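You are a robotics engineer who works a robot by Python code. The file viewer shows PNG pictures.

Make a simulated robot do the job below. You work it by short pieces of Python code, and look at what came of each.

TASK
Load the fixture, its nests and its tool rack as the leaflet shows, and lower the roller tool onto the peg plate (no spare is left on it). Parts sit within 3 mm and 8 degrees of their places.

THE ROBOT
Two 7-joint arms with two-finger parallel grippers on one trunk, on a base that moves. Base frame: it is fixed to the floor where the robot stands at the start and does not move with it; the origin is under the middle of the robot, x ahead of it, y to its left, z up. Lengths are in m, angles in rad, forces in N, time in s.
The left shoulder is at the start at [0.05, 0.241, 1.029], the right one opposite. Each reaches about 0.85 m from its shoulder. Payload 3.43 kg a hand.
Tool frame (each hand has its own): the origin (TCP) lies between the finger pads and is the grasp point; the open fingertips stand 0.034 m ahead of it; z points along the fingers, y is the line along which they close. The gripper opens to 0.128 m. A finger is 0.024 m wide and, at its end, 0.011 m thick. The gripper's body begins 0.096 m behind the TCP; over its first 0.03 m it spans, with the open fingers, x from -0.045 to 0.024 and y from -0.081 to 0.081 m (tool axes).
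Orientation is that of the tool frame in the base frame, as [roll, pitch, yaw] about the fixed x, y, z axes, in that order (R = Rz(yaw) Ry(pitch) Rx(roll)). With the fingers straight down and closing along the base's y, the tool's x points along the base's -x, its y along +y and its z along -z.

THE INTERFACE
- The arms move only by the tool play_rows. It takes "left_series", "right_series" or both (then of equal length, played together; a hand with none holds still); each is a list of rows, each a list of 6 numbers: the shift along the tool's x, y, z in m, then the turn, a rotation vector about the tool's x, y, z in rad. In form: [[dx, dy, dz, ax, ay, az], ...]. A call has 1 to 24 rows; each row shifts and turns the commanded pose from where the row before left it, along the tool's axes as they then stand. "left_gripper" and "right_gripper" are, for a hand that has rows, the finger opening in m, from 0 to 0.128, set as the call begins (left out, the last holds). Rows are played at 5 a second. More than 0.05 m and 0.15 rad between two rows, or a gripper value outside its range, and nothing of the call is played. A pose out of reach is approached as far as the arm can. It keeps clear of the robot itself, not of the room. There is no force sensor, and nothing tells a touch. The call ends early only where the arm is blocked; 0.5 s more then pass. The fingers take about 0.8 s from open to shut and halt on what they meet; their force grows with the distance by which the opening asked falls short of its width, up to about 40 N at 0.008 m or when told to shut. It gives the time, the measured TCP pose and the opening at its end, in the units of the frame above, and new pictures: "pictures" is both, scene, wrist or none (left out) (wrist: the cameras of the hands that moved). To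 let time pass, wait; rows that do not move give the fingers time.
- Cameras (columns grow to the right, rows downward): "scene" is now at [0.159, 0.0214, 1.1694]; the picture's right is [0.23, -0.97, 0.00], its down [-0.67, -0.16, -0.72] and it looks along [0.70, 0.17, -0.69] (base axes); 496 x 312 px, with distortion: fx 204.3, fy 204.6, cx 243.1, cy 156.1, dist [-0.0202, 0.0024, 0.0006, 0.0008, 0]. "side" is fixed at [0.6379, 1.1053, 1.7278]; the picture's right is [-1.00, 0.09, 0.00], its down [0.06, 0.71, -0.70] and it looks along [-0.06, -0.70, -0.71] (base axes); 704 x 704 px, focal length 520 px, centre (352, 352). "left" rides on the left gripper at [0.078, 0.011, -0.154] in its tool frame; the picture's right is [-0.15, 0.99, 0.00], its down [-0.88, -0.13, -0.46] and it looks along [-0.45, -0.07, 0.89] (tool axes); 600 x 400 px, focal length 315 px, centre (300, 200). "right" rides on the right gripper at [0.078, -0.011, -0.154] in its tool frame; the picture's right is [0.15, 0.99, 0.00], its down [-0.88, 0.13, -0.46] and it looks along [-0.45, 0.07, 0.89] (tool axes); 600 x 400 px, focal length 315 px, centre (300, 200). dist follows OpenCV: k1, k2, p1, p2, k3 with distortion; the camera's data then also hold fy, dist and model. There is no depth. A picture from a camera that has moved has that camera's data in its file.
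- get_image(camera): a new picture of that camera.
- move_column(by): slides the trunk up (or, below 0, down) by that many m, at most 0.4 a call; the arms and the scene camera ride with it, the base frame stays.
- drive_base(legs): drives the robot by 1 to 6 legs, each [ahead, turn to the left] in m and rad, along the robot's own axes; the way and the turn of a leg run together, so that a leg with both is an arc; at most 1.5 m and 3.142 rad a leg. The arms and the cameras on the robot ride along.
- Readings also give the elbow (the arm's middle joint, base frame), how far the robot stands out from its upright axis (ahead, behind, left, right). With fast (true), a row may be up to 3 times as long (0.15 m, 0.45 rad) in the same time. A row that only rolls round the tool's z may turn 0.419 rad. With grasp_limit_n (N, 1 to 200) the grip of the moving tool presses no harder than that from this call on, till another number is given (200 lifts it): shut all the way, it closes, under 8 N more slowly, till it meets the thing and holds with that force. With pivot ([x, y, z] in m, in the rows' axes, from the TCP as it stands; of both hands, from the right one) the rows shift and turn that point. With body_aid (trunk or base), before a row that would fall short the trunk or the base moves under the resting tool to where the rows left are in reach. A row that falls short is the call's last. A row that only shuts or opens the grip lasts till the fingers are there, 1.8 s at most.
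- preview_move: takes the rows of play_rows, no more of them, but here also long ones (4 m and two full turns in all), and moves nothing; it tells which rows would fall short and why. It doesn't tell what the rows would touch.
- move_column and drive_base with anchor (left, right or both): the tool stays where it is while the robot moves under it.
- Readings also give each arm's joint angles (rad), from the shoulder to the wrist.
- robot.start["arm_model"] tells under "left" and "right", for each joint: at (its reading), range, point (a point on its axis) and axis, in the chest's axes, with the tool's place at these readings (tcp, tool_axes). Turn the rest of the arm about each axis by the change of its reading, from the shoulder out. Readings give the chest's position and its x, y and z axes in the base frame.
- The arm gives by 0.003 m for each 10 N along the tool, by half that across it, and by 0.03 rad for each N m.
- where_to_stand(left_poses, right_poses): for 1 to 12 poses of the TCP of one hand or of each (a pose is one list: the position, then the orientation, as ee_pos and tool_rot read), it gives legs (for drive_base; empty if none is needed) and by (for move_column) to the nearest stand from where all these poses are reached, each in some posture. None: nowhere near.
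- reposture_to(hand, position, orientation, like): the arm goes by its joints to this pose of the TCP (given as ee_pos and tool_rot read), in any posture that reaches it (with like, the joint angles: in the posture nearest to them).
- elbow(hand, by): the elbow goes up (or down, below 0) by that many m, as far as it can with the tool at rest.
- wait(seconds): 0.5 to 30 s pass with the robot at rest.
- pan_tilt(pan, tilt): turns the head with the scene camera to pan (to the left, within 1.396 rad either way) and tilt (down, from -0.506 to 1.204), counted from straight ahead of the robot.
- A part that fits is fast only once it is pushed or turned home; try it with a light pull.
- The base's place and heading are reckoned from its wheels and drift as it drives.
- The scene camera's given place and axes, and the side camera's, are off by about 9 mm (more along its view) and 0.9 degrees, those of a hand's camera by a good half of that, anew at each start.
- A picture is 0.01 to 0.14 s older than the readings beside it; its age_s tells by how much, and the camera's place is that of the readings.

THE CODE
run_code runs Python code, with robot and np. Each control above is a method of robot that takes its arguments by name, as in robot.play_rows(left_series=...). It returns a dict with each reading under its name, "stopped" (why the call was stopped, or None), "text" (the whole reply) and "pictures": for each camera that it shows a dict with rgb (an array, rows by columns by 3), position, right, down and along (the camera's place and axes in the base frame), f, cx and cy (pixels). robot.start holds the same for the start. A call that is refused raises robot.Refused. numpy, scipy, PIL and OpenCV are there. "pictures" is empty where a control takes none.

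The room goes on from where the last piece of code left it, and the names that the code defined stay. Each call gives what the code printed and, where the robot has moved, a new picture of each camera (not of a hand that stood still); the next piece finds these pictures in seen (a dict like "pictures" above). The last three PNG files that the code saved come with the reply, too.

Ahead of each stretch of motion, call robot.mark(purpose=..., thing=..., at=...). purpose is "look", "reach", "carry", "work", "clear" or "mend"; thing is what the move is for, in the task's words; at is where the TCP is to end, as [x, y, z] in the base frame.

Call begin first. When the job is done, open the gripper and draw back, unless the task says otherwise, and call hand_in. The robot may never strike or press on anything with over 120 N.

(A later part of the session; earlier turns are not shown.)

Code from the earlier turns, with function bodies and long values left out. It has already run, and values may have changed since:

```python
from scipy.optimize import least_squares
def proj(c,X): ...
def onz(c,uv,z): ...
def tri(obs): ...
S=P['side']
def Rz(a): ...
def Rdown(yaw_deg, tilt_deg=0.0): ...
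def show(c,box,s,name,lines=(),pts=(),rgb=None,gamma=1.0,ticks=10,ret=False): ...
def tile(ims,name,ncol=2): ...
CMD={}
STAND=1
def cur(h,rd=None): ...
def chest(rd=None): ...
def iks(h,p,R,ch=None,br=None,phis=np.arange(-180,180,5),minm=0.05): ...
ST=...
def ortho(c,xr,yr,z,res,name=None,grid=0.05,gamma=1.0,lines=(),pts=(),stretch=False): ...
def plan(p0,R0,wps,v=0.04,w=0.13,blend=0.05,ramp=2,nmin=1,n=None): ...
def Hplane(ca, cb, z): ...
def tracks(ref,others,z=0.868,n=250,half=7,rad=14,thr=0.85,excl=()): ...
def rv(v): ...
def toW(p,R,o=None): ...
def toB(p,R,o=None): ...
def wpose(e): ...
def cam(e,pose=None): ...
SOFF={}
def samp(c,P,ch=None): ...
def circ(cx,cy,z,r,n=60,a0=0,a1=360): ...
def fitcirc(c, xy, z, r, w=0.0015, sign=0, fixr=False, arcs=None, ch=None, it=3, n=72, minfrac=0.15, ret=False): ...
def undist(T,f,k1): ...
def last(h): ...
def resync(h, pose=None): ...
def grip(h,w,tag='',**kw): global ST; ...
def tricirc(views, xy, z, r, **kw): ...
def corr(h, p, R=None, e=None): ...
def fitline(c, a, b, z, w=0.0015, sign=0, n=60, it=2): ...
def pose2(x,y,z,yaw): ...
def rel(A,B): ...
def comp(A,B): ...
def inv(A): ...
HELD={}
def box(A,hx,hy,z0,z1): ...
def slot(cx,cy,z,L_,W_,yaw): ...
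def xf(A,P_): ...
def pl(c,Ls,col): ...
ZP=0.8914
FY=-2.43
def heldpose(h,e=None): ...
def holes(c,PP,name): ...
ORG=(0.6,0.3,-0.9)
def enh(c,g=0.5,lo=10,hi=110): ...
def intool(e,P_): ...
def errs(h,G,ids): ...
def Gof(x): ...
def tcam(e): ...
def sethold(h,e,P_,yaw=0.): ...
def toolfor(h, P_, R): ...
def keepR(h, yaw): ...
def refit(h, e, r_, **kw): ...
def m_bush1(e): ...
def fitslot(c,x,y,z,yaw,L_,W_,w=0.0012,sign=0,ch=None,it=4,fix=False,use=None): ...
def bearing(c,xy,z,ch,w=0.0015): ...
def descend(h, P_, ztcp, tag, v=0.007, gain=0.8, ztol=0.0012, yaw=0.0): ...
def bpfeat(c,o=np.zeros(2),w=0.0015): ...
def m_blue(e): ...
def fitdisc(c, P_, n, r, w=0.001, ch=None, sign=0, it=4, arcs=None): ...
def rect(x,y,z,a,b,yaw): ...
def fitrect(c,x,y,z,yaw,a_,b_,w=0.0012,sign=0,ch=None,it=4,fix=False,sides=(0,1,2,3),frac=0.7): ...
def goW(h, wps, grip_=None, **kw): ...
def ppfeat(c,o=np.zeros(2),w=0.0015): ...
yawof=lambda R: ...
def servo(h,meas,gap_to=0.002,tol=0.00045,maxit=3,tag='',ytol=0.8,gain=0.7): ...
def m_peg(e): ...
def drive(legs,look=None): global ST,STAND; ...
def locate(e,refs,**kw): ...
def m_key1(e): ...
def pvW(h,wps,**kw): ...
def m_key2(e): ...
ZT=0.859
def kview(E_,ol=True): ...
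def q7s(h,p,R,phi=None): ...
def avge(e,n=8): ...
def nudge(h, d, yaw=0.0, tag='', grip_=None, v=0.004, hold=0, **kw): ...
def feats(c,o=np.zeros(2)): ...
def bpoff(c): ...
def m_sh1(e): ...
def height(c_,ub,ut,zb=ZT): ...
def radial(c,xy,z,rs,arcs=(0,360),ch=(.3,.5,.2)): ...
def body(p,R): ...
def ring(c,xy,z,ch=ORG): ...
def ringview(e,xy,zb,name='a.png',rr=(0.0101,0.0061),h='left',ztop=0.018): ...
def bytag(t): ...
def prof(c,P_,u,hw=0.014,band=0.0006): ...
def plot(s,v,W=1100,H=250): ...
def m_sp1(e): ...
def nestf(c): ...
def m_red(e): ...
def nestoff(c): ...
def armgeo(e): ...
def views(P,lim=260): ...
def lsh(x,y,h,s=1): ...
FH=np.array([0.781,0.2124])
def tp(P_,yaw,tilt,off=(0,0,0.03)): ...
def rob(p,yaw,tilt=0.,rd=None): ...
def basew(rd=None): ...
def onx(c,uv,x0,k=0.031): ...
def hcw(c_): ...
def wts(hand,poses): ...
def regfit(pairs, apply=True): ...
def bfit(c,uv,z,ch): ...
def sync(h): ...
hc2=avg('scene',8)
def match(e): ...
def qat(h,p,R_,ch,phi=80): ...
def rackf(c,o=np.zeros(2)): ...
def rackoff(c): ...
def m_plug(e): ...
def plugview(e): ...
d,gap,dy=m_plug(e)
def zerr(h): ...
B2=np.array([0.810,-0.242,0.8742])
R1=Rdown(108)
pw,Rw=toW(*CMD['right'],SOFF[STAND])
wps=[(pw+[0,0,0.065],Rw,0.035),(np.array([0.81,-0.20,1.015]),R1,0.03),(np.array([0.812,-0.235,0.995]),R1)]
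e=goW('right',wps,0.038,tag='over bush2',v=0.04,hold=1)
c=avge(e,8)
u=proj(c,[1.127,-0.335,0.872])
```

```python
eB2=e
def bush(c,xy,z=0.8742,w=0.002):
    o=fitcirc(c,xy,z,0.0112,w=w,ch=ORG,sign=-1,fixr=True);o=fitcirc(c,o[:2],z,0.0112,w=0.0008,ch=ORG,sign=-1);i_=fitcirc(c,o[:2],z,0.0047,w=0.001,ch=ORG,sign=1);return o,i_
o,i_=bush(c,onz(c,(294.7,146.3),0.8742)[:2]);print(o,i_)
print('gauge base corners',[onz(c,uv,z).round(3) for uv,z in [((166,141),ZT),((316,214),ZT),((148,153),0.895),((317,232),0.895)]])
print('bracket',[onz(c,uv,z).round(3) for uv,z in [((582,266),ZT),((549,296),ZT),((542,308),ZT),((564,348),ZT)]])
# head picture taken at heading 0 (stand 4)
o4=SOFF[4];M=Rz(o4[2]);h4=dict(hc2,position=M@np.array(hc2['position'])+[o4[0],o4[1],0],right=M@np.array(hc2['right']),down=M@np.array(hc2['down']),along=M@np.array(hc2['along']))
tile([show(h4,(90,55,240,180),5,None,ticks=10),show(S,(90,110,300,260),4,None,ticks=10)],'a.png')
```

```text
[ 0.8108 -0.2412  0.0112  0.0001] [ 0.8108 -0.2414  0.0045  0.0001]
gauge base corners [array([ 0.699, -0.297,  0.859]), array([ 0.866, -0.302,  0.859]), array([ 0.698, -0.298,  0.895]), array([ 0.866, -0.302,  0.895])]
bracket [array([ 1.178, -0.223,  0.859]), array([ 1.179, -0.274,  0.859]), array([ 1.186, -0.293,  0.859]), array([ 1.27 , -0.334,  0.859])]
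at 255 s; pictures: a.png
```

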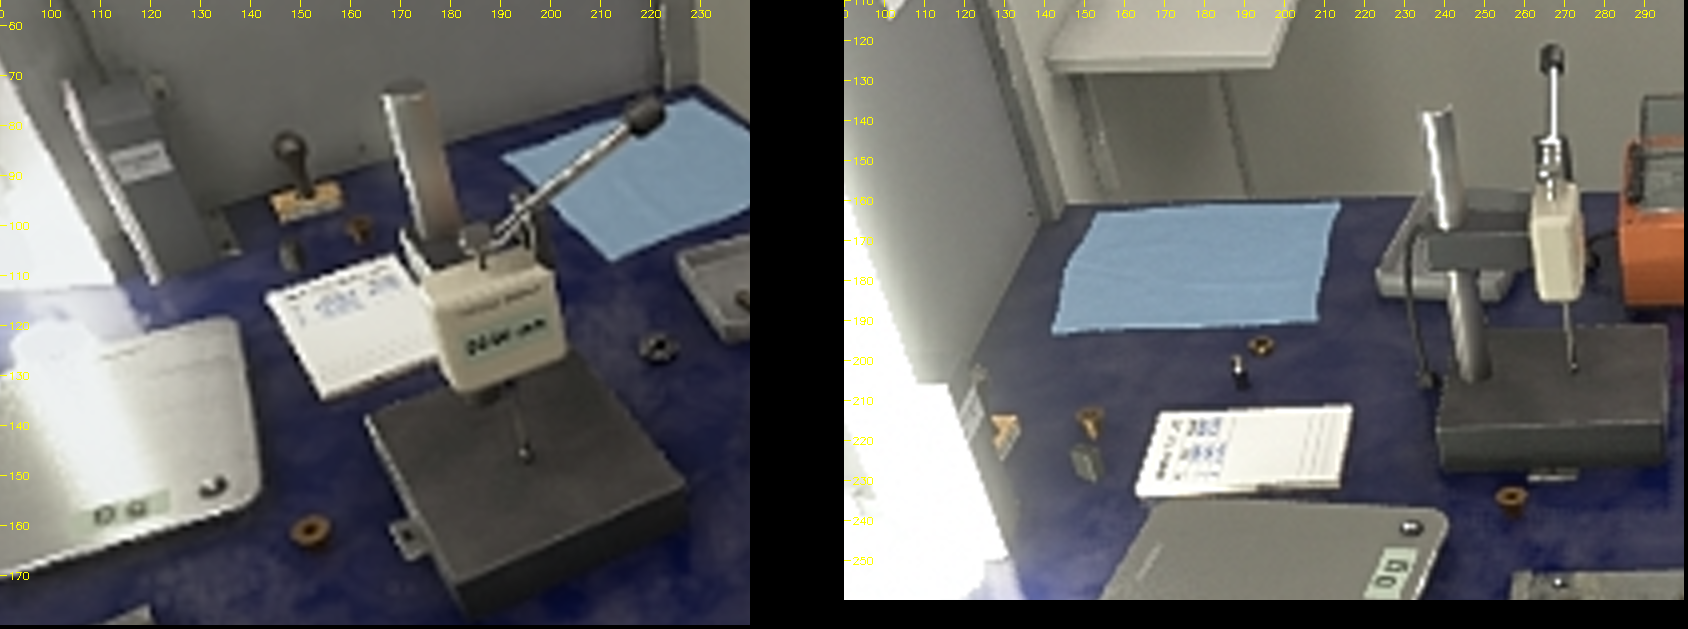

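```python
def refine(c_,pts,sp=0.012,sr=0.02):
    X=np.array([p[0] for p in pts]);U=np.array([p[1] for p in pts])
    def mk(q):
        M=rv(q[3:]);return dict(c_,position=np.array(c_['position'])+q[:3],right=M@np.array(c_['right']),down=M@np.array(c_['down']),along=M@np.array(c_['along']))
    o=least_squares(lambda q:np.r_[((proj(mk(q),X)-U)/0.5).ravel(),q[:3]/sp,q[3:]/sr],np.zeros(6),x_scale=0.01)
    print(o.x.round(4),(proj(mk(o.x),X)-U).round(1).tolist());return mk(o.x)
h4r=refine(h4,[((0.8108,-0.2412,0.8742),(152,160.7)),((0.8557,-0.5245,0.8665),(221.7,124.3)),((0.7281,-0.027,0.8742),(77.5,218)),((0.698,-0.298,0.895),(181,172)),((0.866,-0.302,0.895),(163,138)),((0.4406,-0.7113,0.903),(351.2,165.7)),((0.6915,0.0979,0.8945),(8.5,258))])
Sr=refine(S,[((0.8108,-0.2412,0.8742),(257,233.8)),((0.4406,-0.7113,0.903),(365.3,151)),((0.9196,0.6329,0.863),(177.7,513.2)),((0.698,-0.298,0.895),(295,214)),((0.866,-0.302,0.895),(239,216.5)),((0.738,0.3208,0.9016),(279,365.5)),((0.7281,-0.027,0.8742),(284.5,276.5))])
for n,a_,b_ in [('column top',(171,72.5),(238,138)),('knob',(219,78),(267,124.5)),('head top +y near',(177.5,116),(273,163)),('head bottom +y near',(181,133),(274,185)),('mech top',(186,101),(266.5,152)),('bush3',(161.5,100),(151.5,213.8)),('connector top',(147.7,103.3),(150,222.5)),('connector foot',(148.3,108.5),(152.5,230.5)),('stamp knob',(148,84),(122,203))]:
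    X_,r_=tri([(h4r,a_),(Sr,b_)]);print(n,X_.round(3),r_)
print('shaft2',onz(Sr,(189.3,206.3),ZT+0.002),onz(Sr,(188.3,199.7),0.885),'spacer2',onz(Sr,(194.3,196.3),0.863))
print('bracket',onz(h4r,(121,111),ZT),onz(h4r,(133,107),ZT),onz(h4r,(138,105),ZT))
print([ (z,onz(h4r,(109,82),z).round(3),onz(h4r,(122,79),z).round(3)) for z in (0.97,1.0,1.03)])
print('stamp',onz(h4r,(145,99),ZT),onz(h4r,(158.5,97),ZT))
```

```text
[ 0.0026  0.0031  0.0143  0.0078  0.022  -0.0037] [[-0.5, 0.4], [1.0, -0.7], [-0.0, -0.2], [0.5, 0.5], [-0.5, 0.8], [-0.2, -0.4], [-0.2, -0.4]]
[ 0.0223 -0.0059  0.007   0.0065  0.0147 -0.0019] [[0.1, -0.4], [0.0, -1.1], [-0.4, -0.2], [-0.2, 1.6], [-0.5, 0.3], [0.3, -0.4], [0.6, 0.3]]
column top [ 0.845 -0.377  1.104] [array([0. , 1.4]), array([-0.5, -1.3])]
knob [ 0.766 -0.477  1.096] [array([-0. ,  0.3]), array([-0.1, -0.2])]
head top +y near [ 0.75  -0.342  1.04 ] [array([-0. , -0.2]), array([0.1, 0.2])]
head bottom +y near [ 0.755 -0.339  0.977] [array([0., 1.]), array([-0.6, -0.8])]
mech top [ 0.769 -0.378  1.059] [array([0. , 0.6]), array([-0.3, -0.5])]
bush3 [ 1.144 -0.387  0.866] [array([0. , 0.5]), array([-0.4, -0.6])]
connector top [ 1.137 -0.327  0.874] [array([0. , 0.8]), array([-0.7, -1. ])]
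connector foot [ 1.135 -0.322  0.85 ] [array([0., 1.]), array([-0.9, -1.3])]
stamp knob [ 1.214 -0.366  0.918] [array([0. , 0.3]), array([-0.2, -0.4])]
shaft2 [ 1.0344 -0.4312  0.861 ] [ 1.0324 -0.4298  0.885 ] spacer2 [ 1.0254 -0.4901  0.863 ]
bracket [ 1.1752 -0.2227  0.859 ] [ 1.1767 -0.2717  0.859 ] [ 1.18   -0.2935  0.859 ]
[(0.97, array([ 1.21, -0.23,  0.97]), array([ 1.206, -0.278,  0.97 ])), (1.0, array([ 1.138, -0.231,  1.   ]), array([ 1.135, -0.275,  1.   ])), (1.03, array([ 1.067, -0.231,  1.03 ]), array([ 1.064, -0.271,  1.03 ]))]
stamp [ 1.2108 -0.3324  0.859 ] [ 1.1929 -0.3878  0.859 ]
at 255 s; pictures: none, as the robot has not moved
```

```python
B2=np.r_[o[:2],0.8742];R1=Rdown(90)
e=goW('right',[(np.r_[B2[:2]-[0.0008,0],0.945],R1,0.015),(np.r_[B2[:2]-[0.0008,0],0.905],R1)],tag='at bush2',v=0.022,hold=1)
c=cam(e);o,i_=bush(c,B2[:2]);t=intool(e,np.r_[o[:2],B2[2]]);A=wpose(e);print(A[0],t)
if abs(t[1])>0.0016 or abs(t[0])>0.004 or abs(A[0][2]-0.904)>0.0017:
    e=nudge('right',np.r_[0.7*(o[:2]-A[0][:2]),0.904-A[0][2]],tag='at bush2',hold=1);c=cam(e);o,i_=bush(c,B2[:2]);t=intool(e,np.r_[o[:2],B2[2]]);A=wpose(e);print(A[0],t)
e=grip('right',0.0,'bush2 gripped');c=avge(e,6);A=wpose(e)
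i_=fitcirc(c,o[:2],B2[2],0.0047,w=0.002,ch=ORG,sign=1);o=fitcirc(c,i_[:2],B2[2],0.0112,w=0.001,ch=ORG,sign=-1,arcs=[(40,140),(220,320)]);print(o,i_,intool(e,np.r_[o[:2],B2[2]]),intool(e,np.r_[i_[:2],B2[2]]))
u=proj(c,B2);show(c,(u[0]-40,u[1]-30,u[0]+40,u[1]+30),10,'a.png',ticks=5,lines=[(proj(c,circ(*o[:2],B2[2],0.0112)),(0,255,0))])
```

```text
right t=256.4 pos [ 0.8161 -0.2473  0.9046] err mm [ 3.6 -0.4 -1. ] mrad [3.4 3.9 8.1] open 0.0379 q [ 1.67  2.41 -1.75  1.77 -1.66  1.48 -0.82] el [ 0.59 -0.44  1.17] stop None
[ 0.8137 -0.2412  0.9036] [-0.0011 -0.0019  0.0294]
right t=257.1 pos [ 0.8141 -0.2465  0.9031] err mm [ 3.   0.2 -1.8] mrad [2.6 3.7 7.5] open 0.0379 q [ 1.66  2.42 -1.75  1.78 -1.66  1.48 -0.82] el [ 0.58 -0.44  1.17] stop None
[ 0.8107 -0.2417  0.9033] [-0.0003  0.0003  0.0291]
right t=258.7 pos [ 0.8129 -0.2468  0.9055] err mm [ 2.2  0.3 -0.3] mrad [3.5 2.7 8.3] open 0.0211 q [ 1.66  2.42 -1.74  1.78 -1.66  1.48 -0.82] el [ 0.58 -0.44  1.17] stop None
[ 0.8107 -0.2429  0.0112  0.0001] [ 0.8107 -0.2431  0.0049  0.0001] [-0.001   0.0001  0.0305] [-0.0012  0.0001  0.0305]
at 259 s; pictures: scene, right, side, a.png
```

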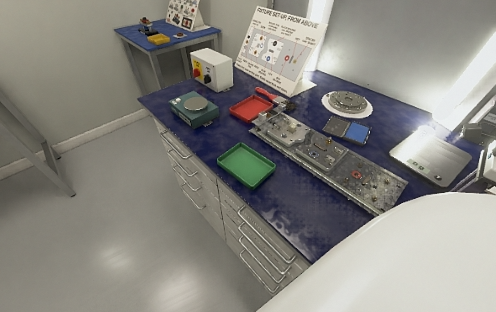

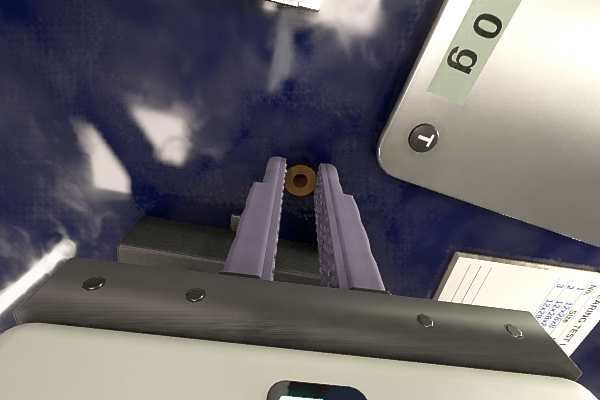

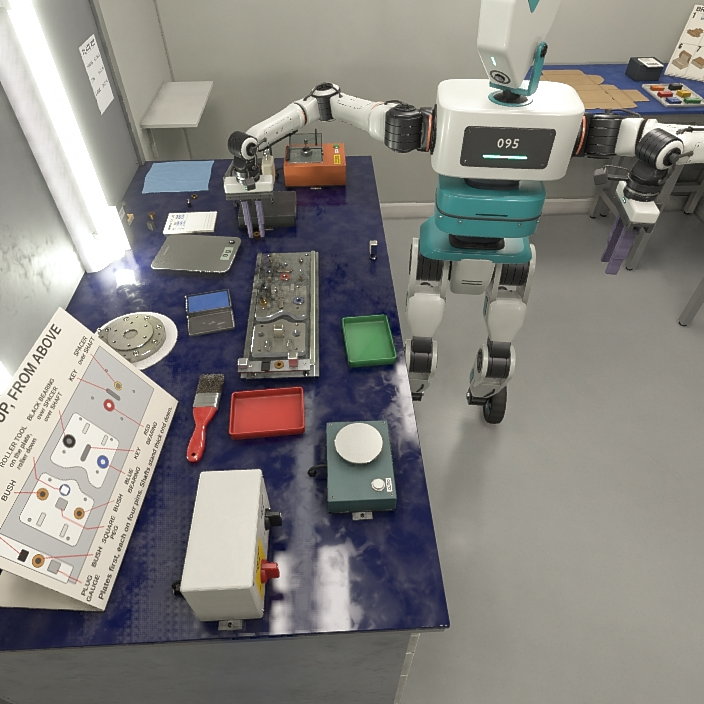

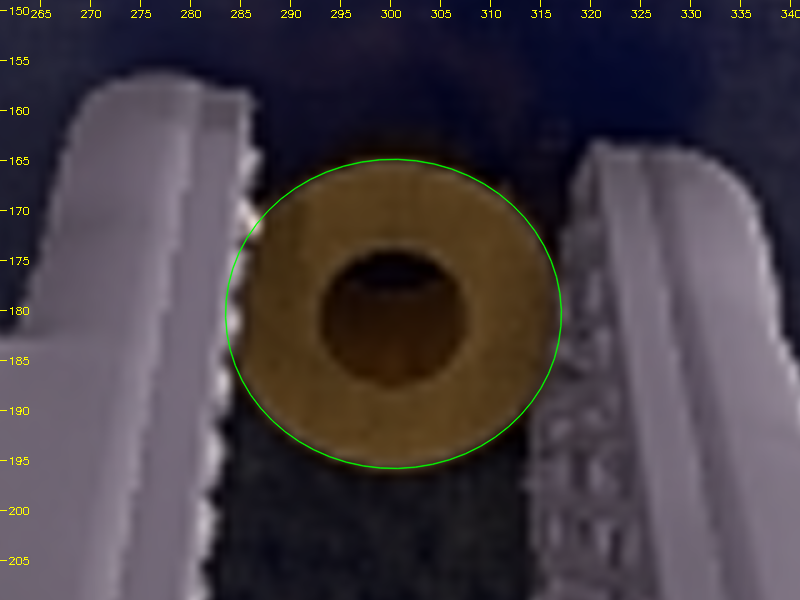

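```python
HELD['right']=(np.array([-0.0004,0.0001,0.0292]),A[1].T)
Rk=keepR('right',FY)
robot.mark(purpose='carry',thing='second bush',at=list(toB(*toolfor('right',np.r_[FH,ZP+0.006],Rk))[0]))
pw,Rw=toW(*CMD['right'],SOFF[STAND])
wps=[(pw+[0,0.005,0.075],Rw,0.03),(np.array([0.80,-0.12,0.99]),keepR('right',72),0.04),(toolfor('right',np.r_[FH-[0,0.012],0.965],Rk)[0],Rk,0.02),(toolfor('right',np.r_[FH,ZP+0.0152+0.028],Rk)[0],Rk)]
print(pvW('right',wps))
e=goW('right',wps,tag='bush2 over hole',v=0.04,hold=1)
c=avge(e,6);PP=heldpose('right',e);refit('right',e,0.0047,w=0.001,ch=ORG,sign=1)
show(c,(200,90,420,280),5,'a.png',ticks=10)
ortho(enh(c,0.9,20,230),(0.68,0.81),(0.16,0.28),ZP,0.00014,'b.png',grid=0.01,lines=[(circ(*FH,ZP,0.0081),(0,255,0))])
```

```text
every row is in reach
right t=262.9 pos [0.7842 0.2077 0.9633] err mm [ 0.   0.1 -0.4] mrad [6.3 4.5 9.6] open 0.021 q [ 1.54  1.12 -1.51  1.1  -1.6   1.59  1.39] el [ 0.7  -0.08  1.19] stop None
held at [0.7802 0.2124 0.934 ] [ -0.31   0.36 -92.33]
held refit r=5.13 shift in tool mm [ 0.07 -0.09  0.  ]
at 263 s; pictures: scene, right, side, a.png, b.png
```

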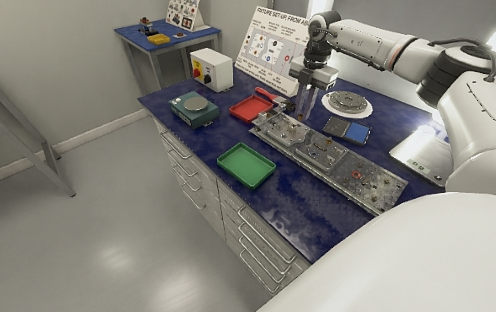

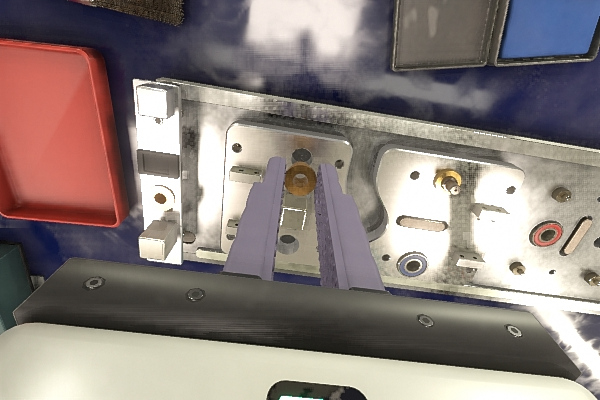

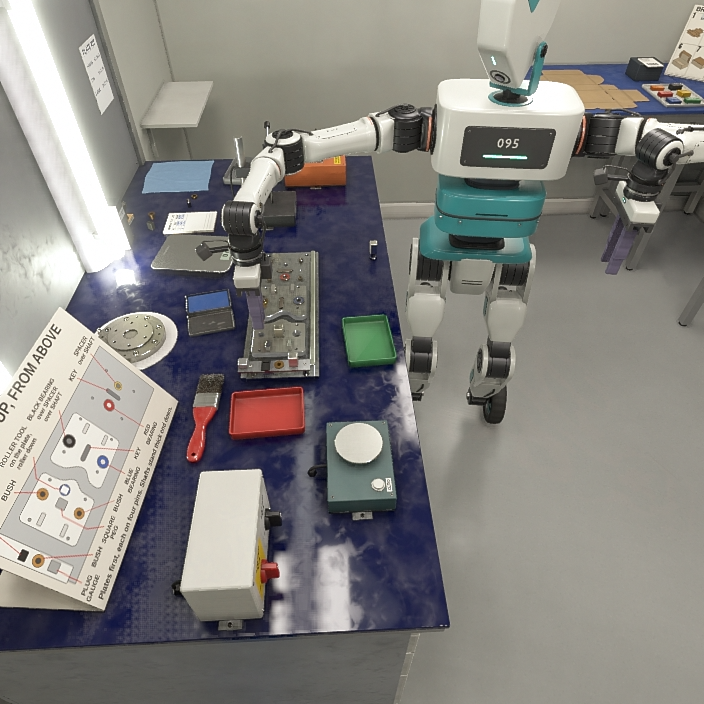

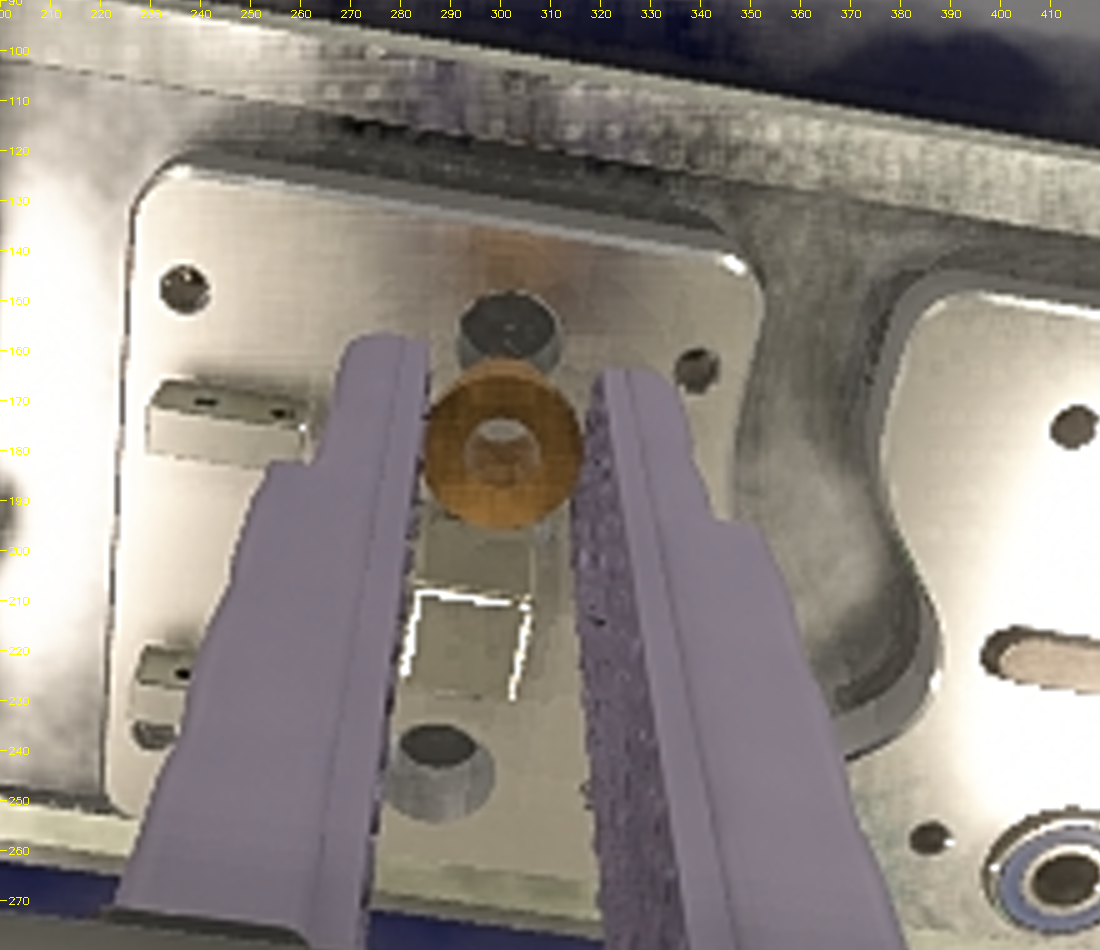

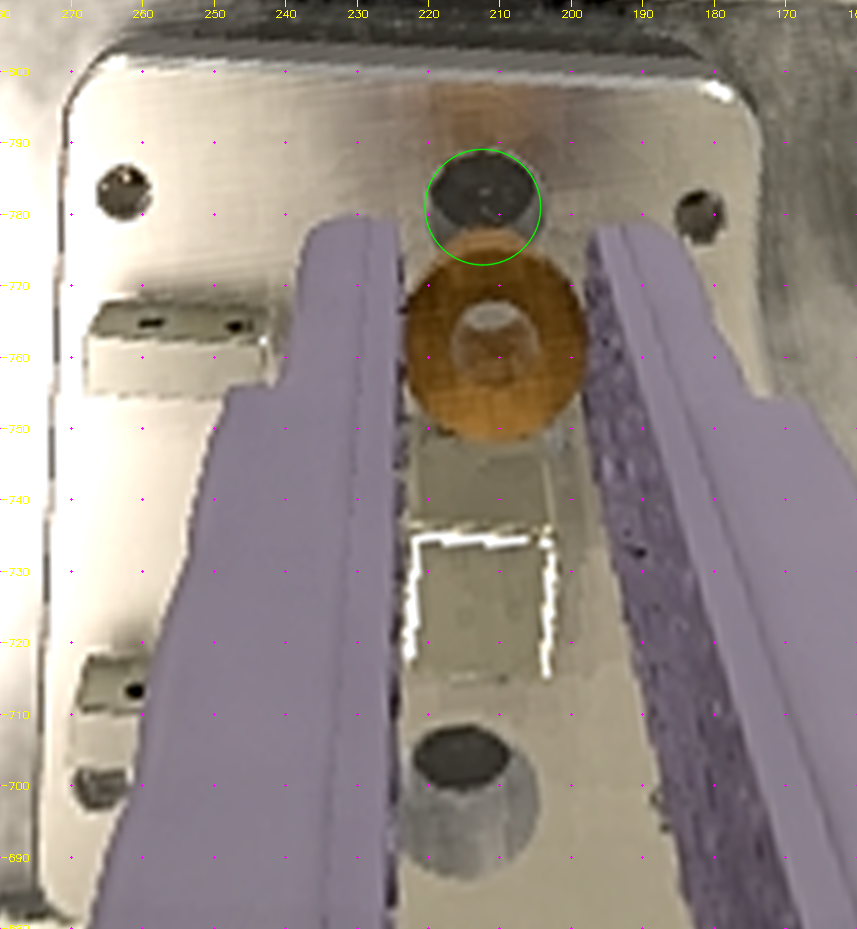

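```python
eFH=e
h_=fitcirc(c,FH,ZP,0.0083,w=0.001,sign=1,arcs=[(-100,100)]);print('hole',h_)
def pinf(c,L=((0.7830,0.2627),(0.7797,0.182))):
    return np.array([fitcirc(c,p,ZP,0.0037,w=0.0015,sign=1)[:3] for p in L])
PREF=pinf(c);print(PREF);FH2=h_[:2].copy()
bt=fitcirc(c,PP[0][:2],PP[0][2]-0.0152,0.0076,w=0.001,ch=ORG,sign=-1,arcs=[(-35,35)],fixr=True,n=144);bi=fitcirc(c,PP[0][:2],PP[0][2]-0.0152,0.005,w=0.001,ch=ORG,sign=1,arcs=[(140,220)],fixr=True,n=144)
Pb=comp(wpose(e),(HELD['right'][0]+HELD['right'][1]@[0,0,-0.0152],np.eye(3)))[0]
print('bottom outer',(bt[:2]-Pb[:2])*1000,'bottom bore',(bi[:2]-Pb[:2])*1000)
def m_b2(e):
    Pb=comp(wpose(e),(HELD['right'][0]+HELD['right'][1]@[0,0,-0.0152],np.eye(3)))[0];D=(pinf(cam(e))-PREF)[:,:2];print('    ',np.round(D*1000,2).tolist())
    return FH2+D.mean(0)-Pb[:2],Pb[2]-ZP
d,gap=m_b2(e);print(d,gap)
e=nudge('right',[d[0]*0.8,d[1]*0.8,-(gap-0.0035)],tag='bush2 low',v=0.008,hold=1)
print(servo('right',m_b2,gap_to=0.0015,tol=0.00035,maxit=2,tag='bush2',gain=0.6))
def bushview(e,H_):
    c=cam(e);PP=heldpose('right',e);Pb=comp(wpose(e),(HELD['right'][0]+HELD['right'][1]@[0,0,-0.0152],np.eye(3)))[0];u=proj(c,PP[0]);L=[(proj(c,circ(*PP[0],0.0112)),(0,255,0)),(proj(c,circ(*Pb,0.0076)),(255,255,0)),(proj(c,circ(*H_,ZP,0.0083)),(0,255,255))]
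    tile([show(enh(c,0.8,10,220),(u[0]-24,u[1]-27,u[0]+24,u[1]+20),11,None,ticks=5,lines=L_) for L_ in (L,[])],'a.png')
e=last('right');avge(e,4);bushview(e,FH2+(pinf(cam(e))-PREF)[:,:2].mean(0))
```

```text
hole [0.7805 0.212  0.0082 0.0001]
[[0.7829 0.2626 0.0039]
 [0.7795 0.1819 0.0037]]
bottom outer [0.3061 0.1561] bottom bore [0.4181 0.2036]
     [[0.0, 0.0], [0.0, 0.0]]
[ 0.0004 -0.0004] 0.027366766905615347
right t=264.2 pos [0.7841 0.2076 0.9403] err mm [-0.6  0.4 -0.3] mrad [5.3 5.  9.6] open 0.021 q [ 1.49  1.12 -1.51  1.09 -1.59  1.53  1.39] el [ 0.7  -0.08  1.18] stop None
     [[0.13, -0.08], [0.02, -0.19]]
  off mm [ 0.58 -0.88] gap 3.5 yaw 0.00
right t=265.1 pos [0.787  0.2063 0.938 ] err mm [1.5 0.1 0.1] mrad [ 5.6  4.7 10.6] open 0.021 q [ 1.49  1.12 -1.51  1.09 -1.59  1.53  1.38] el [ 0.7  -0.08  1.18] stop None
     [[0.65, 0.03], [0.69, -0.52]]
  off mm [-1.45 -0.43] gap 1.6 yaw 0.00
right t=265.6 pos [0.7847 0.2069 0.9383] err mm [0.3 0.8 0.4] mrad [ 6.2  4.8 10.6] open 0.021 q [ 1.49  1.12 -1.51  1.09 -1.59  1.53  1.39] el [ 0.7  -0.08  1.18] stop None
     [[0.11, 0.28], [0.48, 0.2]]
  off mm [ 0.22 -0.21] gap 1.9 yaw 0.00
(True, array([ 0.0002, -0.0002]), np.float64(0.001893997394453506))
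held at [0.7806 0.2124 0.9085] [ -0.26   0.37 -92.33]
at 266 s; pictures: scene, right, side, a.png
```

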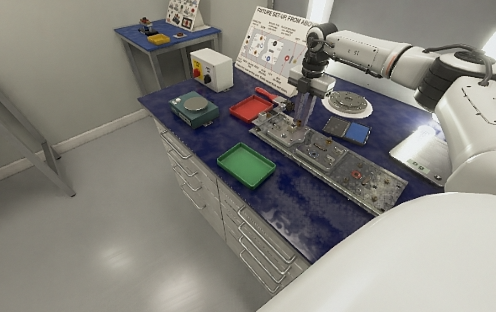

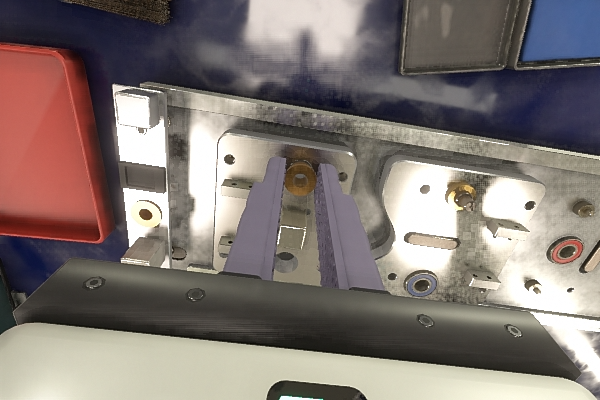

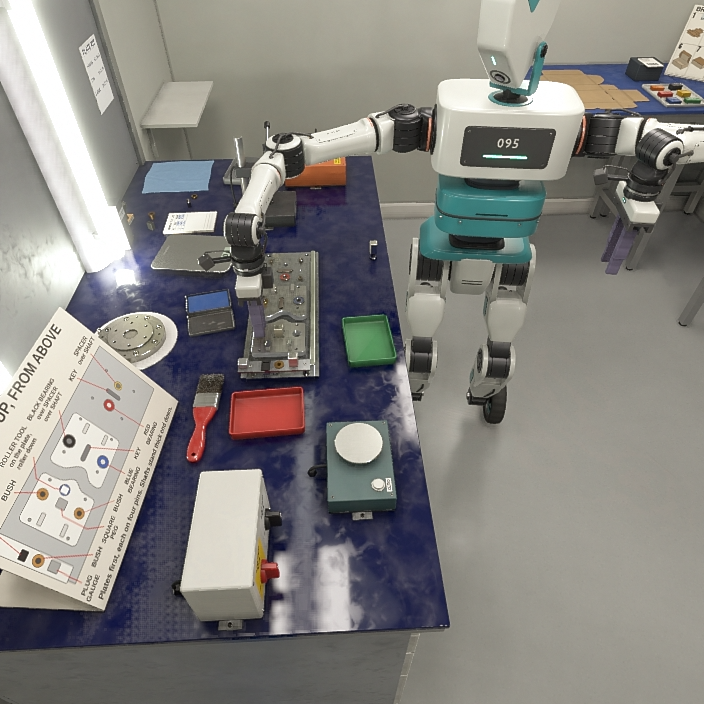

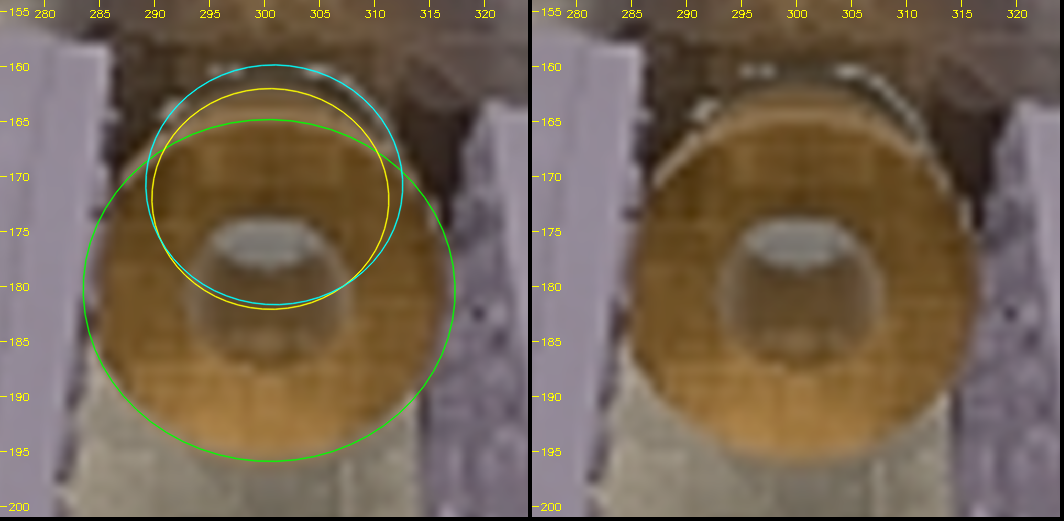

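```python
e=nudge('right',[0,-0.0002,-0.0055],tag='bush2 in',v=0.002,hold=0);d,gap=m_b2(e);print(d,gap,zerr('right'))
c=cam(e);refit('right',e,0.0047,w=0.001,ch=ORG,sign=1)
if gap<-0.0025:
    e=nudge('right',[0,0,-0.0078-gap],tag='bush2 in 2',v=0.002,hold=1);print(m_b2(e),zerr('right'));refit('right',e,0.0047,w=0.001,ch=ORG,sign=1)
bushview(e,FH2+(pinf(cam(e))-PREF)[:,:2].mean(0))
```

```text
right t=267.0 pos [0.7851 0.2059 0.9335] err mm [0.8 0.2 0.8] mrad [ 6.9  6.3 10.6] open 0.021 q [ 1.48  1.12 -1.51  1.09 -1.59  1.52  1.39] el [ 0.7  -0.08  1.18] stop None
     [[-0.46, 0.05], [-0.35, -0.29]]
[-0.0005  0.0002] -0.00283425857145303 0.0011499431976792485
held refit r=5.01 shift in tool mm [-0.01 -0.08  0.  ]
right t=268.4 pos [0.7844 0.2063 0.9281] err mm [0.  0.4 0.4] mrad [ 3.1 -2.4  1.8] open 0.021 q [ 1.47  1.12 -1.52  1.1  -1.6   1.51  1.41] el [ 0.7  -0.09  1.18] stop None
     [[0.62, -0.09], [0.78, -0.1]]
(array([0.    , 0.0003]), np.float64(-0.00833820254488904)) 0.0007156846262262873
held refit r=5.01 shift in tool mm [ 0.   -0.09  0.  ]
held at [0.7811 0.2116 0.8983] [  0.15   0.2  -92.8 ]
at 268 s; pictures: scene, right, side, a.png
```

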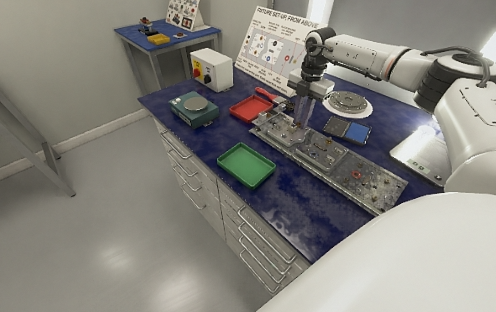

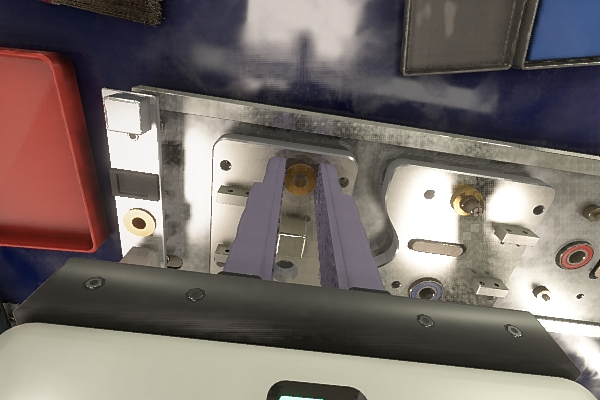

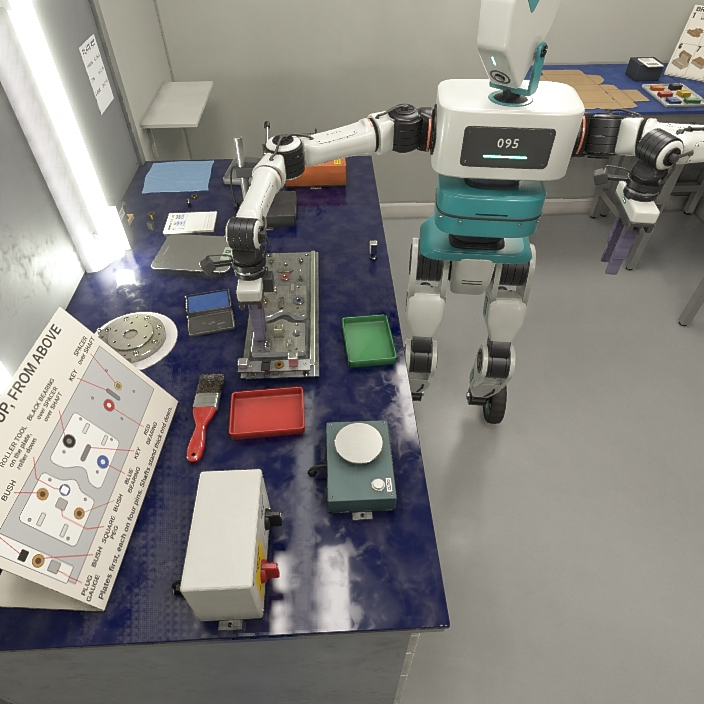

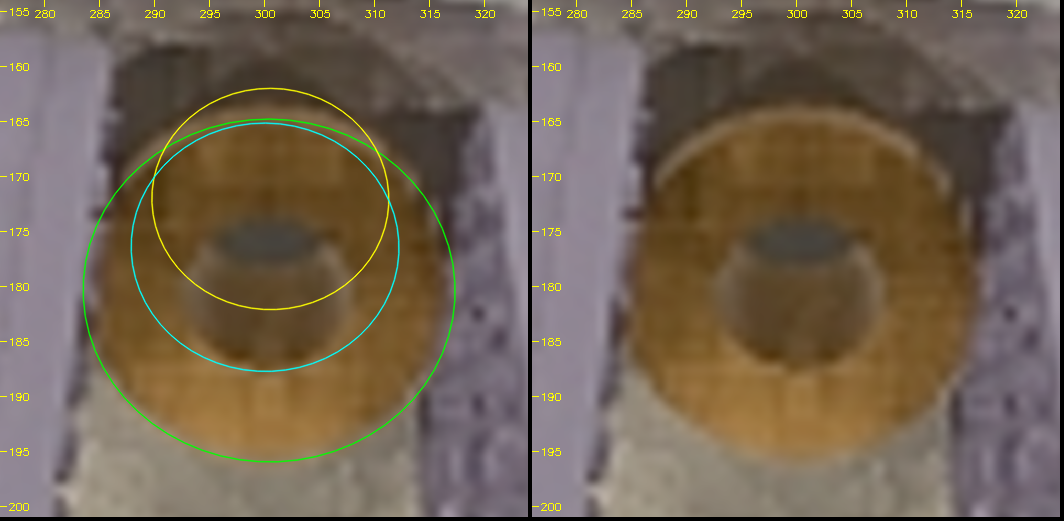

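```python
def boxpts(x,y,z,s=0.012):
    g=[np.linspace(a,b,max(2,int(np.ceil((b-a)/s))+1)) for a,b in (x,y,z)];P_=np.stack(np.meshgrid(*g,indexing='ij'),-1).reshape(-1,3)
    on=np.zeros(len(P_),bool)
    for k,(a,b) in enumerate((x,y,z)): on|=(abs(P_[:,k]-a)<1e-9)|(abs(P_[:,k]-b)<1e-9)
    return P_[on]
OBS=dict(column=boxpts((0.826,0.856),(-0.39,-0.36),(0.9,1.11)),ghead=boxpts((0.745,0.785),(-0.42,-0.338),(0.975,1.045)),garm=boxpts((0.78,0.865),(-0.395,-0.355),(0.99,1.025)),
 lever=np.concatenate([np.linspace([0.767,-0.375,1.065],[0.766,-0.49,1.112],14)+[dx,0,dz] for dx in(-.008,.008) for dz in(0,-.016)]),gbase=boxpts((0.695,0.868),(-0.455,-0.297),(0.859,0.897)),
 lamp=boxpts((1.165,1.25),(-0.225,-0.09),(0.859,1.4),0.015),bracket=boxpts((1.175,1.25),(-0.28,-0.22),(0.859,0.99)),stamp=boxpts((1.19,1.23),(-0.39,-0.33),(0.859,0.93)),
 scale=boxpts((0.87,1.10),(-0.24,-0.05),(0.859,0.88),0.015),pad=boxpts((0.945,1.09),(-0.385,-0.27),(0.859,0.867),0.015),tester=boxpts((0.505,0.73),(-0.73,-0.52),(0.859,0.935),0.02),guard=boxpts((0.57,0.71),(-0.72,-0.55),(0.935,1.03),0.02),
 tray=boxpts((0.80,0.97),(-0.70,-0.555),(0.859,0.882),0.015),wall=boxpts((1.24,1.26),(-0.8,0.3),(0.859,1.5),0.03))
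def dseg(P_,a,b):
    t=np.clip((P_-a)@(b-a)/max((b-a)@(b-a),1e-9),0,1);return np.linalg.norm(P_-a-t[:,None]*(b-a),axis=1)
def dbox(L,lo,hi): return np.linalg.norm(np.maximum(np.maximum(np.array(lo)-L,L-np.array(hi)),0),axis=1)
def chestw():
    cp,cR=chest(ST);return toW(cp,cR,SOFF[STAND])
def clear(p,R_,ch=None,phis=(70,90,110),op=0.04,top=3,obs=None,h='right'):
    cp,cR=ch or chestw();sh=cp+cR@[0.05,0.2412*(1 if h=='left' else -1),0];W=p-R_[:,2]*.236
    s=iks(h,p,R_,(cp,cR),phis=np.array(phis),minm=-9);els={o['phi']:o['el'] for o in s};out={}
    for n,P_ in (obs or OBS).items():
        L=(P_-p)@R_;d={'body':dbox(L,[-.045,-.081,-.135],[.028,.081,-.096]).min(),'fing':min(dbox(L,[-.013,sg*op/2 if sg>0 else -op/2-.019,-.096],[.013,op/2+.019 if sg>0 else -op/2,.035]).min() for sg in(1,-1)),
          'cam':np.linalg.norm(L-[0.09,-0.011,-0.172],axis=1).min()-0.035,'wrist':(dseg(P_,W,p-R_[:,2]*.16)-0.052).min()}
        for E in els.values():
            for k,v in (('fore',dseg(P_,E,W).min()-0.042),('upper',dseg(P_,sh,E).min()-0.045),('elbow',np.linalg.norm(P_-E,axis=1).min()-0.068)): d[k]=min(d.get(k,9),v)
        k=min(d,key=d.get);out[n+'/'+k]=d[k]
    return 'd=%.3f '%np.linalg.norm(W-sh)+('' if els else 'NO IK ')+' '.join('%s %.0f'%(k,v*1000) for k,v in sorted(out.items(),key=lambda kv:kv[1])[:top])
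CN=np.array([1.125,-0.31,0.876]);B3=np.array([1.133,-0.37,0.873])
print(chestw()[0])
for nm,P_ in (('conn',CN),('bush3',B3),('hover',np.array([1.10,-0.30,0.94]))):
    for yw in (-10,-20,-30,-40,-50):
        for tl in (36,40,44,48,52,56):
            p,R_=tp(P_,yw,-tl);t=clear(p,R_)
            if float(t[2:7])<0.597: print(nm,yw,tl,t);break
```

```text
[ 0.1589 -0.1849  1.1949]
conn -10 36 d=0.584 pad/fing 16 column/fore 17 ghead/fore 27
conn -20 36 d=0.587 pad/fing 10 bracket/fing 24 scale/fing 29
conn -30 36 d=0.596 pad/fing 7 bracket/fing 19 scale/fing 32
conn -40 44 d=0.592 pad/fing 4 bracket/fing 17 scale/fing 30
bush3 -10 40 d=0.594 column/fore -19 ghead/fore 10 lever/fore 13
bush3 -20 40 d=0.594 column/fore 4 ghead/fore 17 pad/fing 18
bush3 -30 44 d=0.591 pad/fing 13 ghead/fore 21 column/fore 25
bush3 -40 52 d=0.592 pad/fing 6 stamp/fing 24 ghead/elbow 30
hover -10 36 d=0.550 column/fore 21 lever/fore 46 ghead/fore 50
hover -20 36 d=0.553 column/fore 36 ghead/elbow 48 bracket/fing 49
hover -30 36 d=0.562 bracket/fing 44 ghead/elbow 45 column/fore 53
hover -40 36 d=0.577 bracket/fing 40 lamp/body 53 ghead/elbow 53
hover -50 36 d=0.596 lamp/body 37 bracket/fing 37 pad/fing 61
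at 268 s; pictures: none, as the robot has not moved
```

```python
def pathclear(h,wps,n=12,**kw):
    p0,R0=toW(*CMD[h],SOFF[STAND]);seq=plan(p0,R0,wps)
    for i in np.unique(np.linspace(0,len(seq)-1,n).astype(int)): print('  ',seq[i][0].round(3),clear(*seq[i],**kw))
pw,Rw=toW(*CMD['right'],SOFF[STAND])
ph,Rh=tp([1.10,-0.298,0.945],-25,-36)
wps=[(pw+[0,0,0.06],Rw,0.035),(np.array([1.0,-0.15,1.02]),Rdown(-20,-28),0.06),(ph,Rh)]
print(pvW('right',wps));pathclear('right',wps,8)
robot.mark(purpose='clear',thing='second bush',at=list(CMD['right'][0]+[0,0,0.06]))
eb2r=grip('right',0.032,'bush2 released');c=avge(eb2r,4)
print(bush(c,FH2,ZP+0.0023),FH2+(pinf(c)-PREF)[:,:2].mean(0))
robot.mark(purpose='reach',thing='connector',at=list(toB(*tp(CN,-25,-36))[0]))
e=goW('right',wps,0.04,tag='over connector',v=0.04,hold=1)
c=avge(e,10);print(armgeo(e))
u=proj(c,CN);show(enh(c,0.7,5,180),(u[0]-45,u[1]-40,u[0]+115,u[1]+50),7.5,'a.png',ticks=10)
```

```text
every row is in reach
   [0.781 0.211 0.94 ] d=0.541 ghead/elbow 216 scale/fing 236 garm/elbow 247
   [0.795 0.189 0.989] d=0.532 ghead/elbow 208 scale/fing 222 column/elbow 233
   [0.853 0.092 0.998] d=0.499 scale/fing 132 ghead/elbow 134 column/elbow 157
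   [0.892 0.028 1.004] d=0.486 ghead/elbow 96 scale/fing 96 lever/elbow 118
   [ 0.951 -0.069  1.013] d=0.484 ghead/elbow 63 lever/elbow 76 column/elbow 91
   [ 0.99  -0.134  1.016] d=0.493 ghead/elbow 57 lever/elbow 64 column/elbow 88
   [ 1.047 -0.229  0.992] d=0.525 ghead/elbow 51 lever/elbow 55 column/fore 74
   [ 1.084 -0.291  0.969] d=0.557 column/fore 47 bracket/fing 47 ghead/elbow 47
right t=269.4 pos [0.7836 0.2063 0.9286] err mm [-0.5 -0.2  0.8] mrad [2.5 0.1 6.3] open 0.0321 q [ 1.47  1.12 -1.52  1.1  -1.6   1.51  1.4 ] el [ 0.7  -0.08  1.18] stop None
(array([0.781 , 0.2123, 0.0111, 0.0001]), array([0.7808, 0.2124, 0.0049, 0.0001])) [0.7807 0.2121]
right t=273.6 pos [ 1.0879 -0.2951  0.9674] err mm [ 1.7  1.2 -1.9] mrad [4.3 3.1 8.1] open 0.04 q [ 1.64  1.96 -1.74  0.96 -2.04  1.08  0.98] el [ 0.68 -0.33  1.19] stop None
right d=0.559 az= -85 dz=-0.039 tilt=36  left -0.119 up 0.011 ang 95
at 274 s; pictures: scene, right, side, a.png
```

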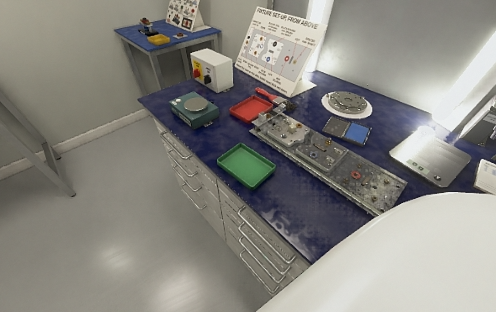

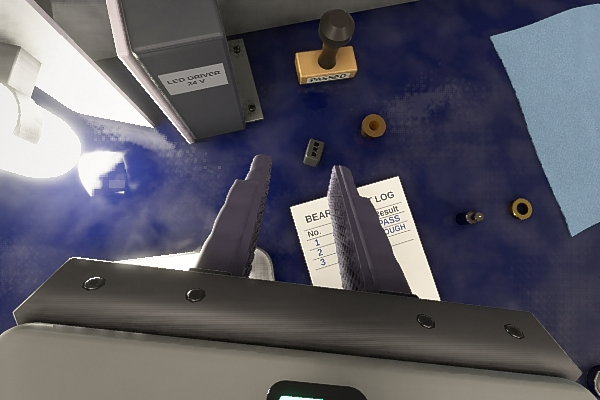

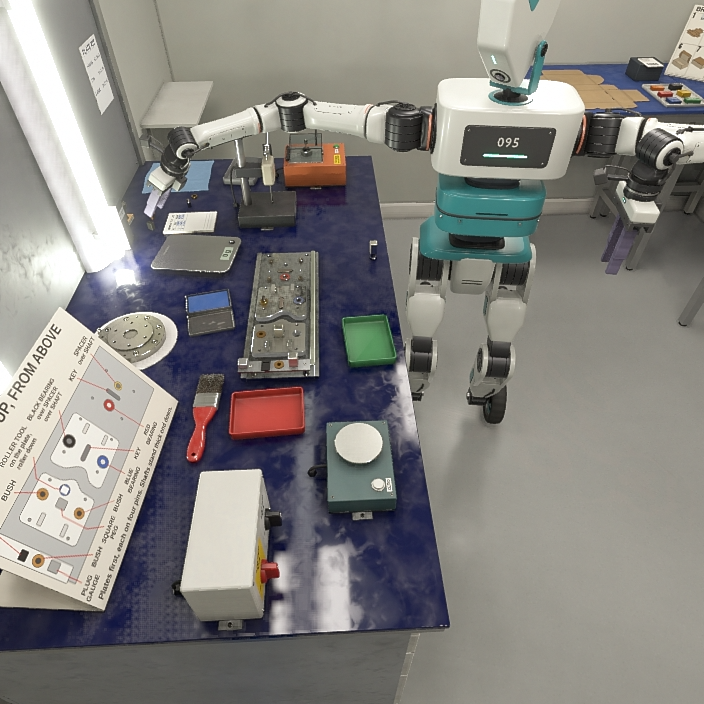

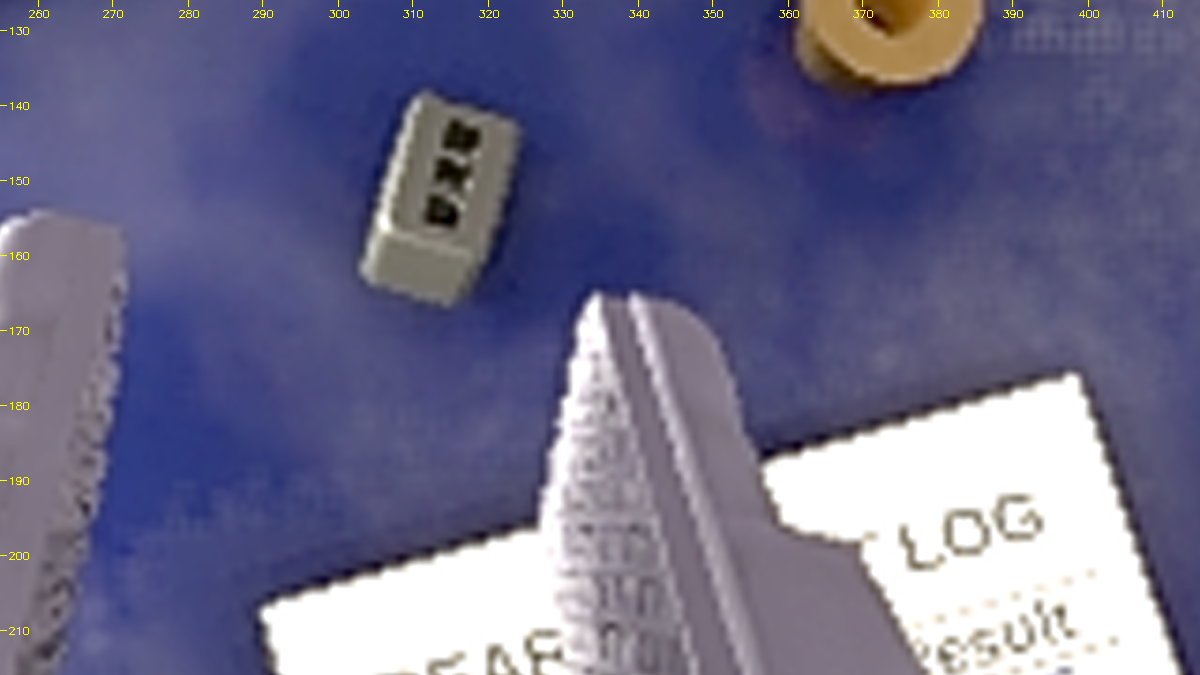

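```python
eCn=e;print(c['position'])
bl,br_=onz(c,(302.8,162.3),ZT),onz(c,(315.5,167.2),ZT);print(bl,br_,np.linalg.norm(bl-br_))
print(height(c,(302.8,162.3),(306.3,156.6)) )
for ub,ut in [((302.8,162.3),(306.2,156.6)),((315.5,167.2),(319.3,160.7))]:
    B_=onz(c,ub,ZT);zs=np.linspace(0.865,0.895,301);d=[np.linalg.norm(onz(c,ut,z)[:2]-B_[:2]) for z in zs];print(zs[np.argmin(d)],min(d))
for z in (0.878,0.881,0.884):
    p=onz(c,(315.2,149.5),z);print(z,fitrect(c,p[0],p[1],z,-35,0.0175,0.0115,w=0.001,ch=(1,0.5,-1),sign=-1,sides=(0,1,3)).round(4))
o,i_=bush(c,onz(c,(374,125),0.8742)[:2]);print('bush3',o,i_);B3=np.r_[o[:2],0.8742]
o,i_=ring(c,onz(c,(521.5,208.5),0.863)[:2],0.863);print('spacer2',o,i_)
tile([ortho(enh(c,0.7,5,180),(1.105,1.15),(-0.335,-0.29),0.881,0.00008,grid=0.005),show(enh(c,0.7,5,180),(450,190,540,235),6,None,ticks=10)],'a.png')
print('pad corners',onz(c,(289.5,206.5),0.866),onz(c,(398.5,175.5),0.866),'bracket',onz(c,(193,145),ZT),onz(c,(244,130),ZT),onz(c,(263,118),ZT),'stamp',onz(c,(299,85),ZT),onz(c,(356,79),ZT),'scale',onz(c,(273,262),0.88))
```

```text
[ 1.0645 -0.2675  1.147 ]
[ 1.1318 -0.3161  0.859 ] [ 1.1239 -0.3262  0.859 ] 0.012880788598619628
(array([ 1.1318, -0.3161,  0.859 ]), np.float64(0.9), np.float64(0.006429510935597962))
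0.8796 0.0012070885351765234
0.8824 0.0003057875817844811
0.878 [  1.1357  -0.3268 -33.49     0.0175   0.0139   0.0001]
0.881 [  1.1349  -0.3261 -33.5387   0.0175   0.0138   0.0001]
0.884 [  1.134   -0.3254 -33.4847   0.0175   0.0136   0.0001]
bush3 [ 1.1432 -0.388   0.0112  0.0001] [ 1.1436 -0.3897  0.0062  0.0002]
spacer2 [ 1.0276 -0.5064  0.0101  0.0001] [ 1.0275 -0.5066  0.0055  0.0001]
pad corners [ 1.0944 -0.291   0.866 ] [ 1.0929 -0.3979  0.866 ] bracket [ 1.1758 -0.2229  0.859 ] [ 1.1773 -0.2718  0.859 ] [ 1.184  -0.2924  0.859 ] stamp [ 1.2073 -0.3358  0.859 ] [ 1.1988 -0.3931  0.859 ] scale [ 1.0525 -0.2631  0.88  ]
at 274 s; pictures: a.png
```

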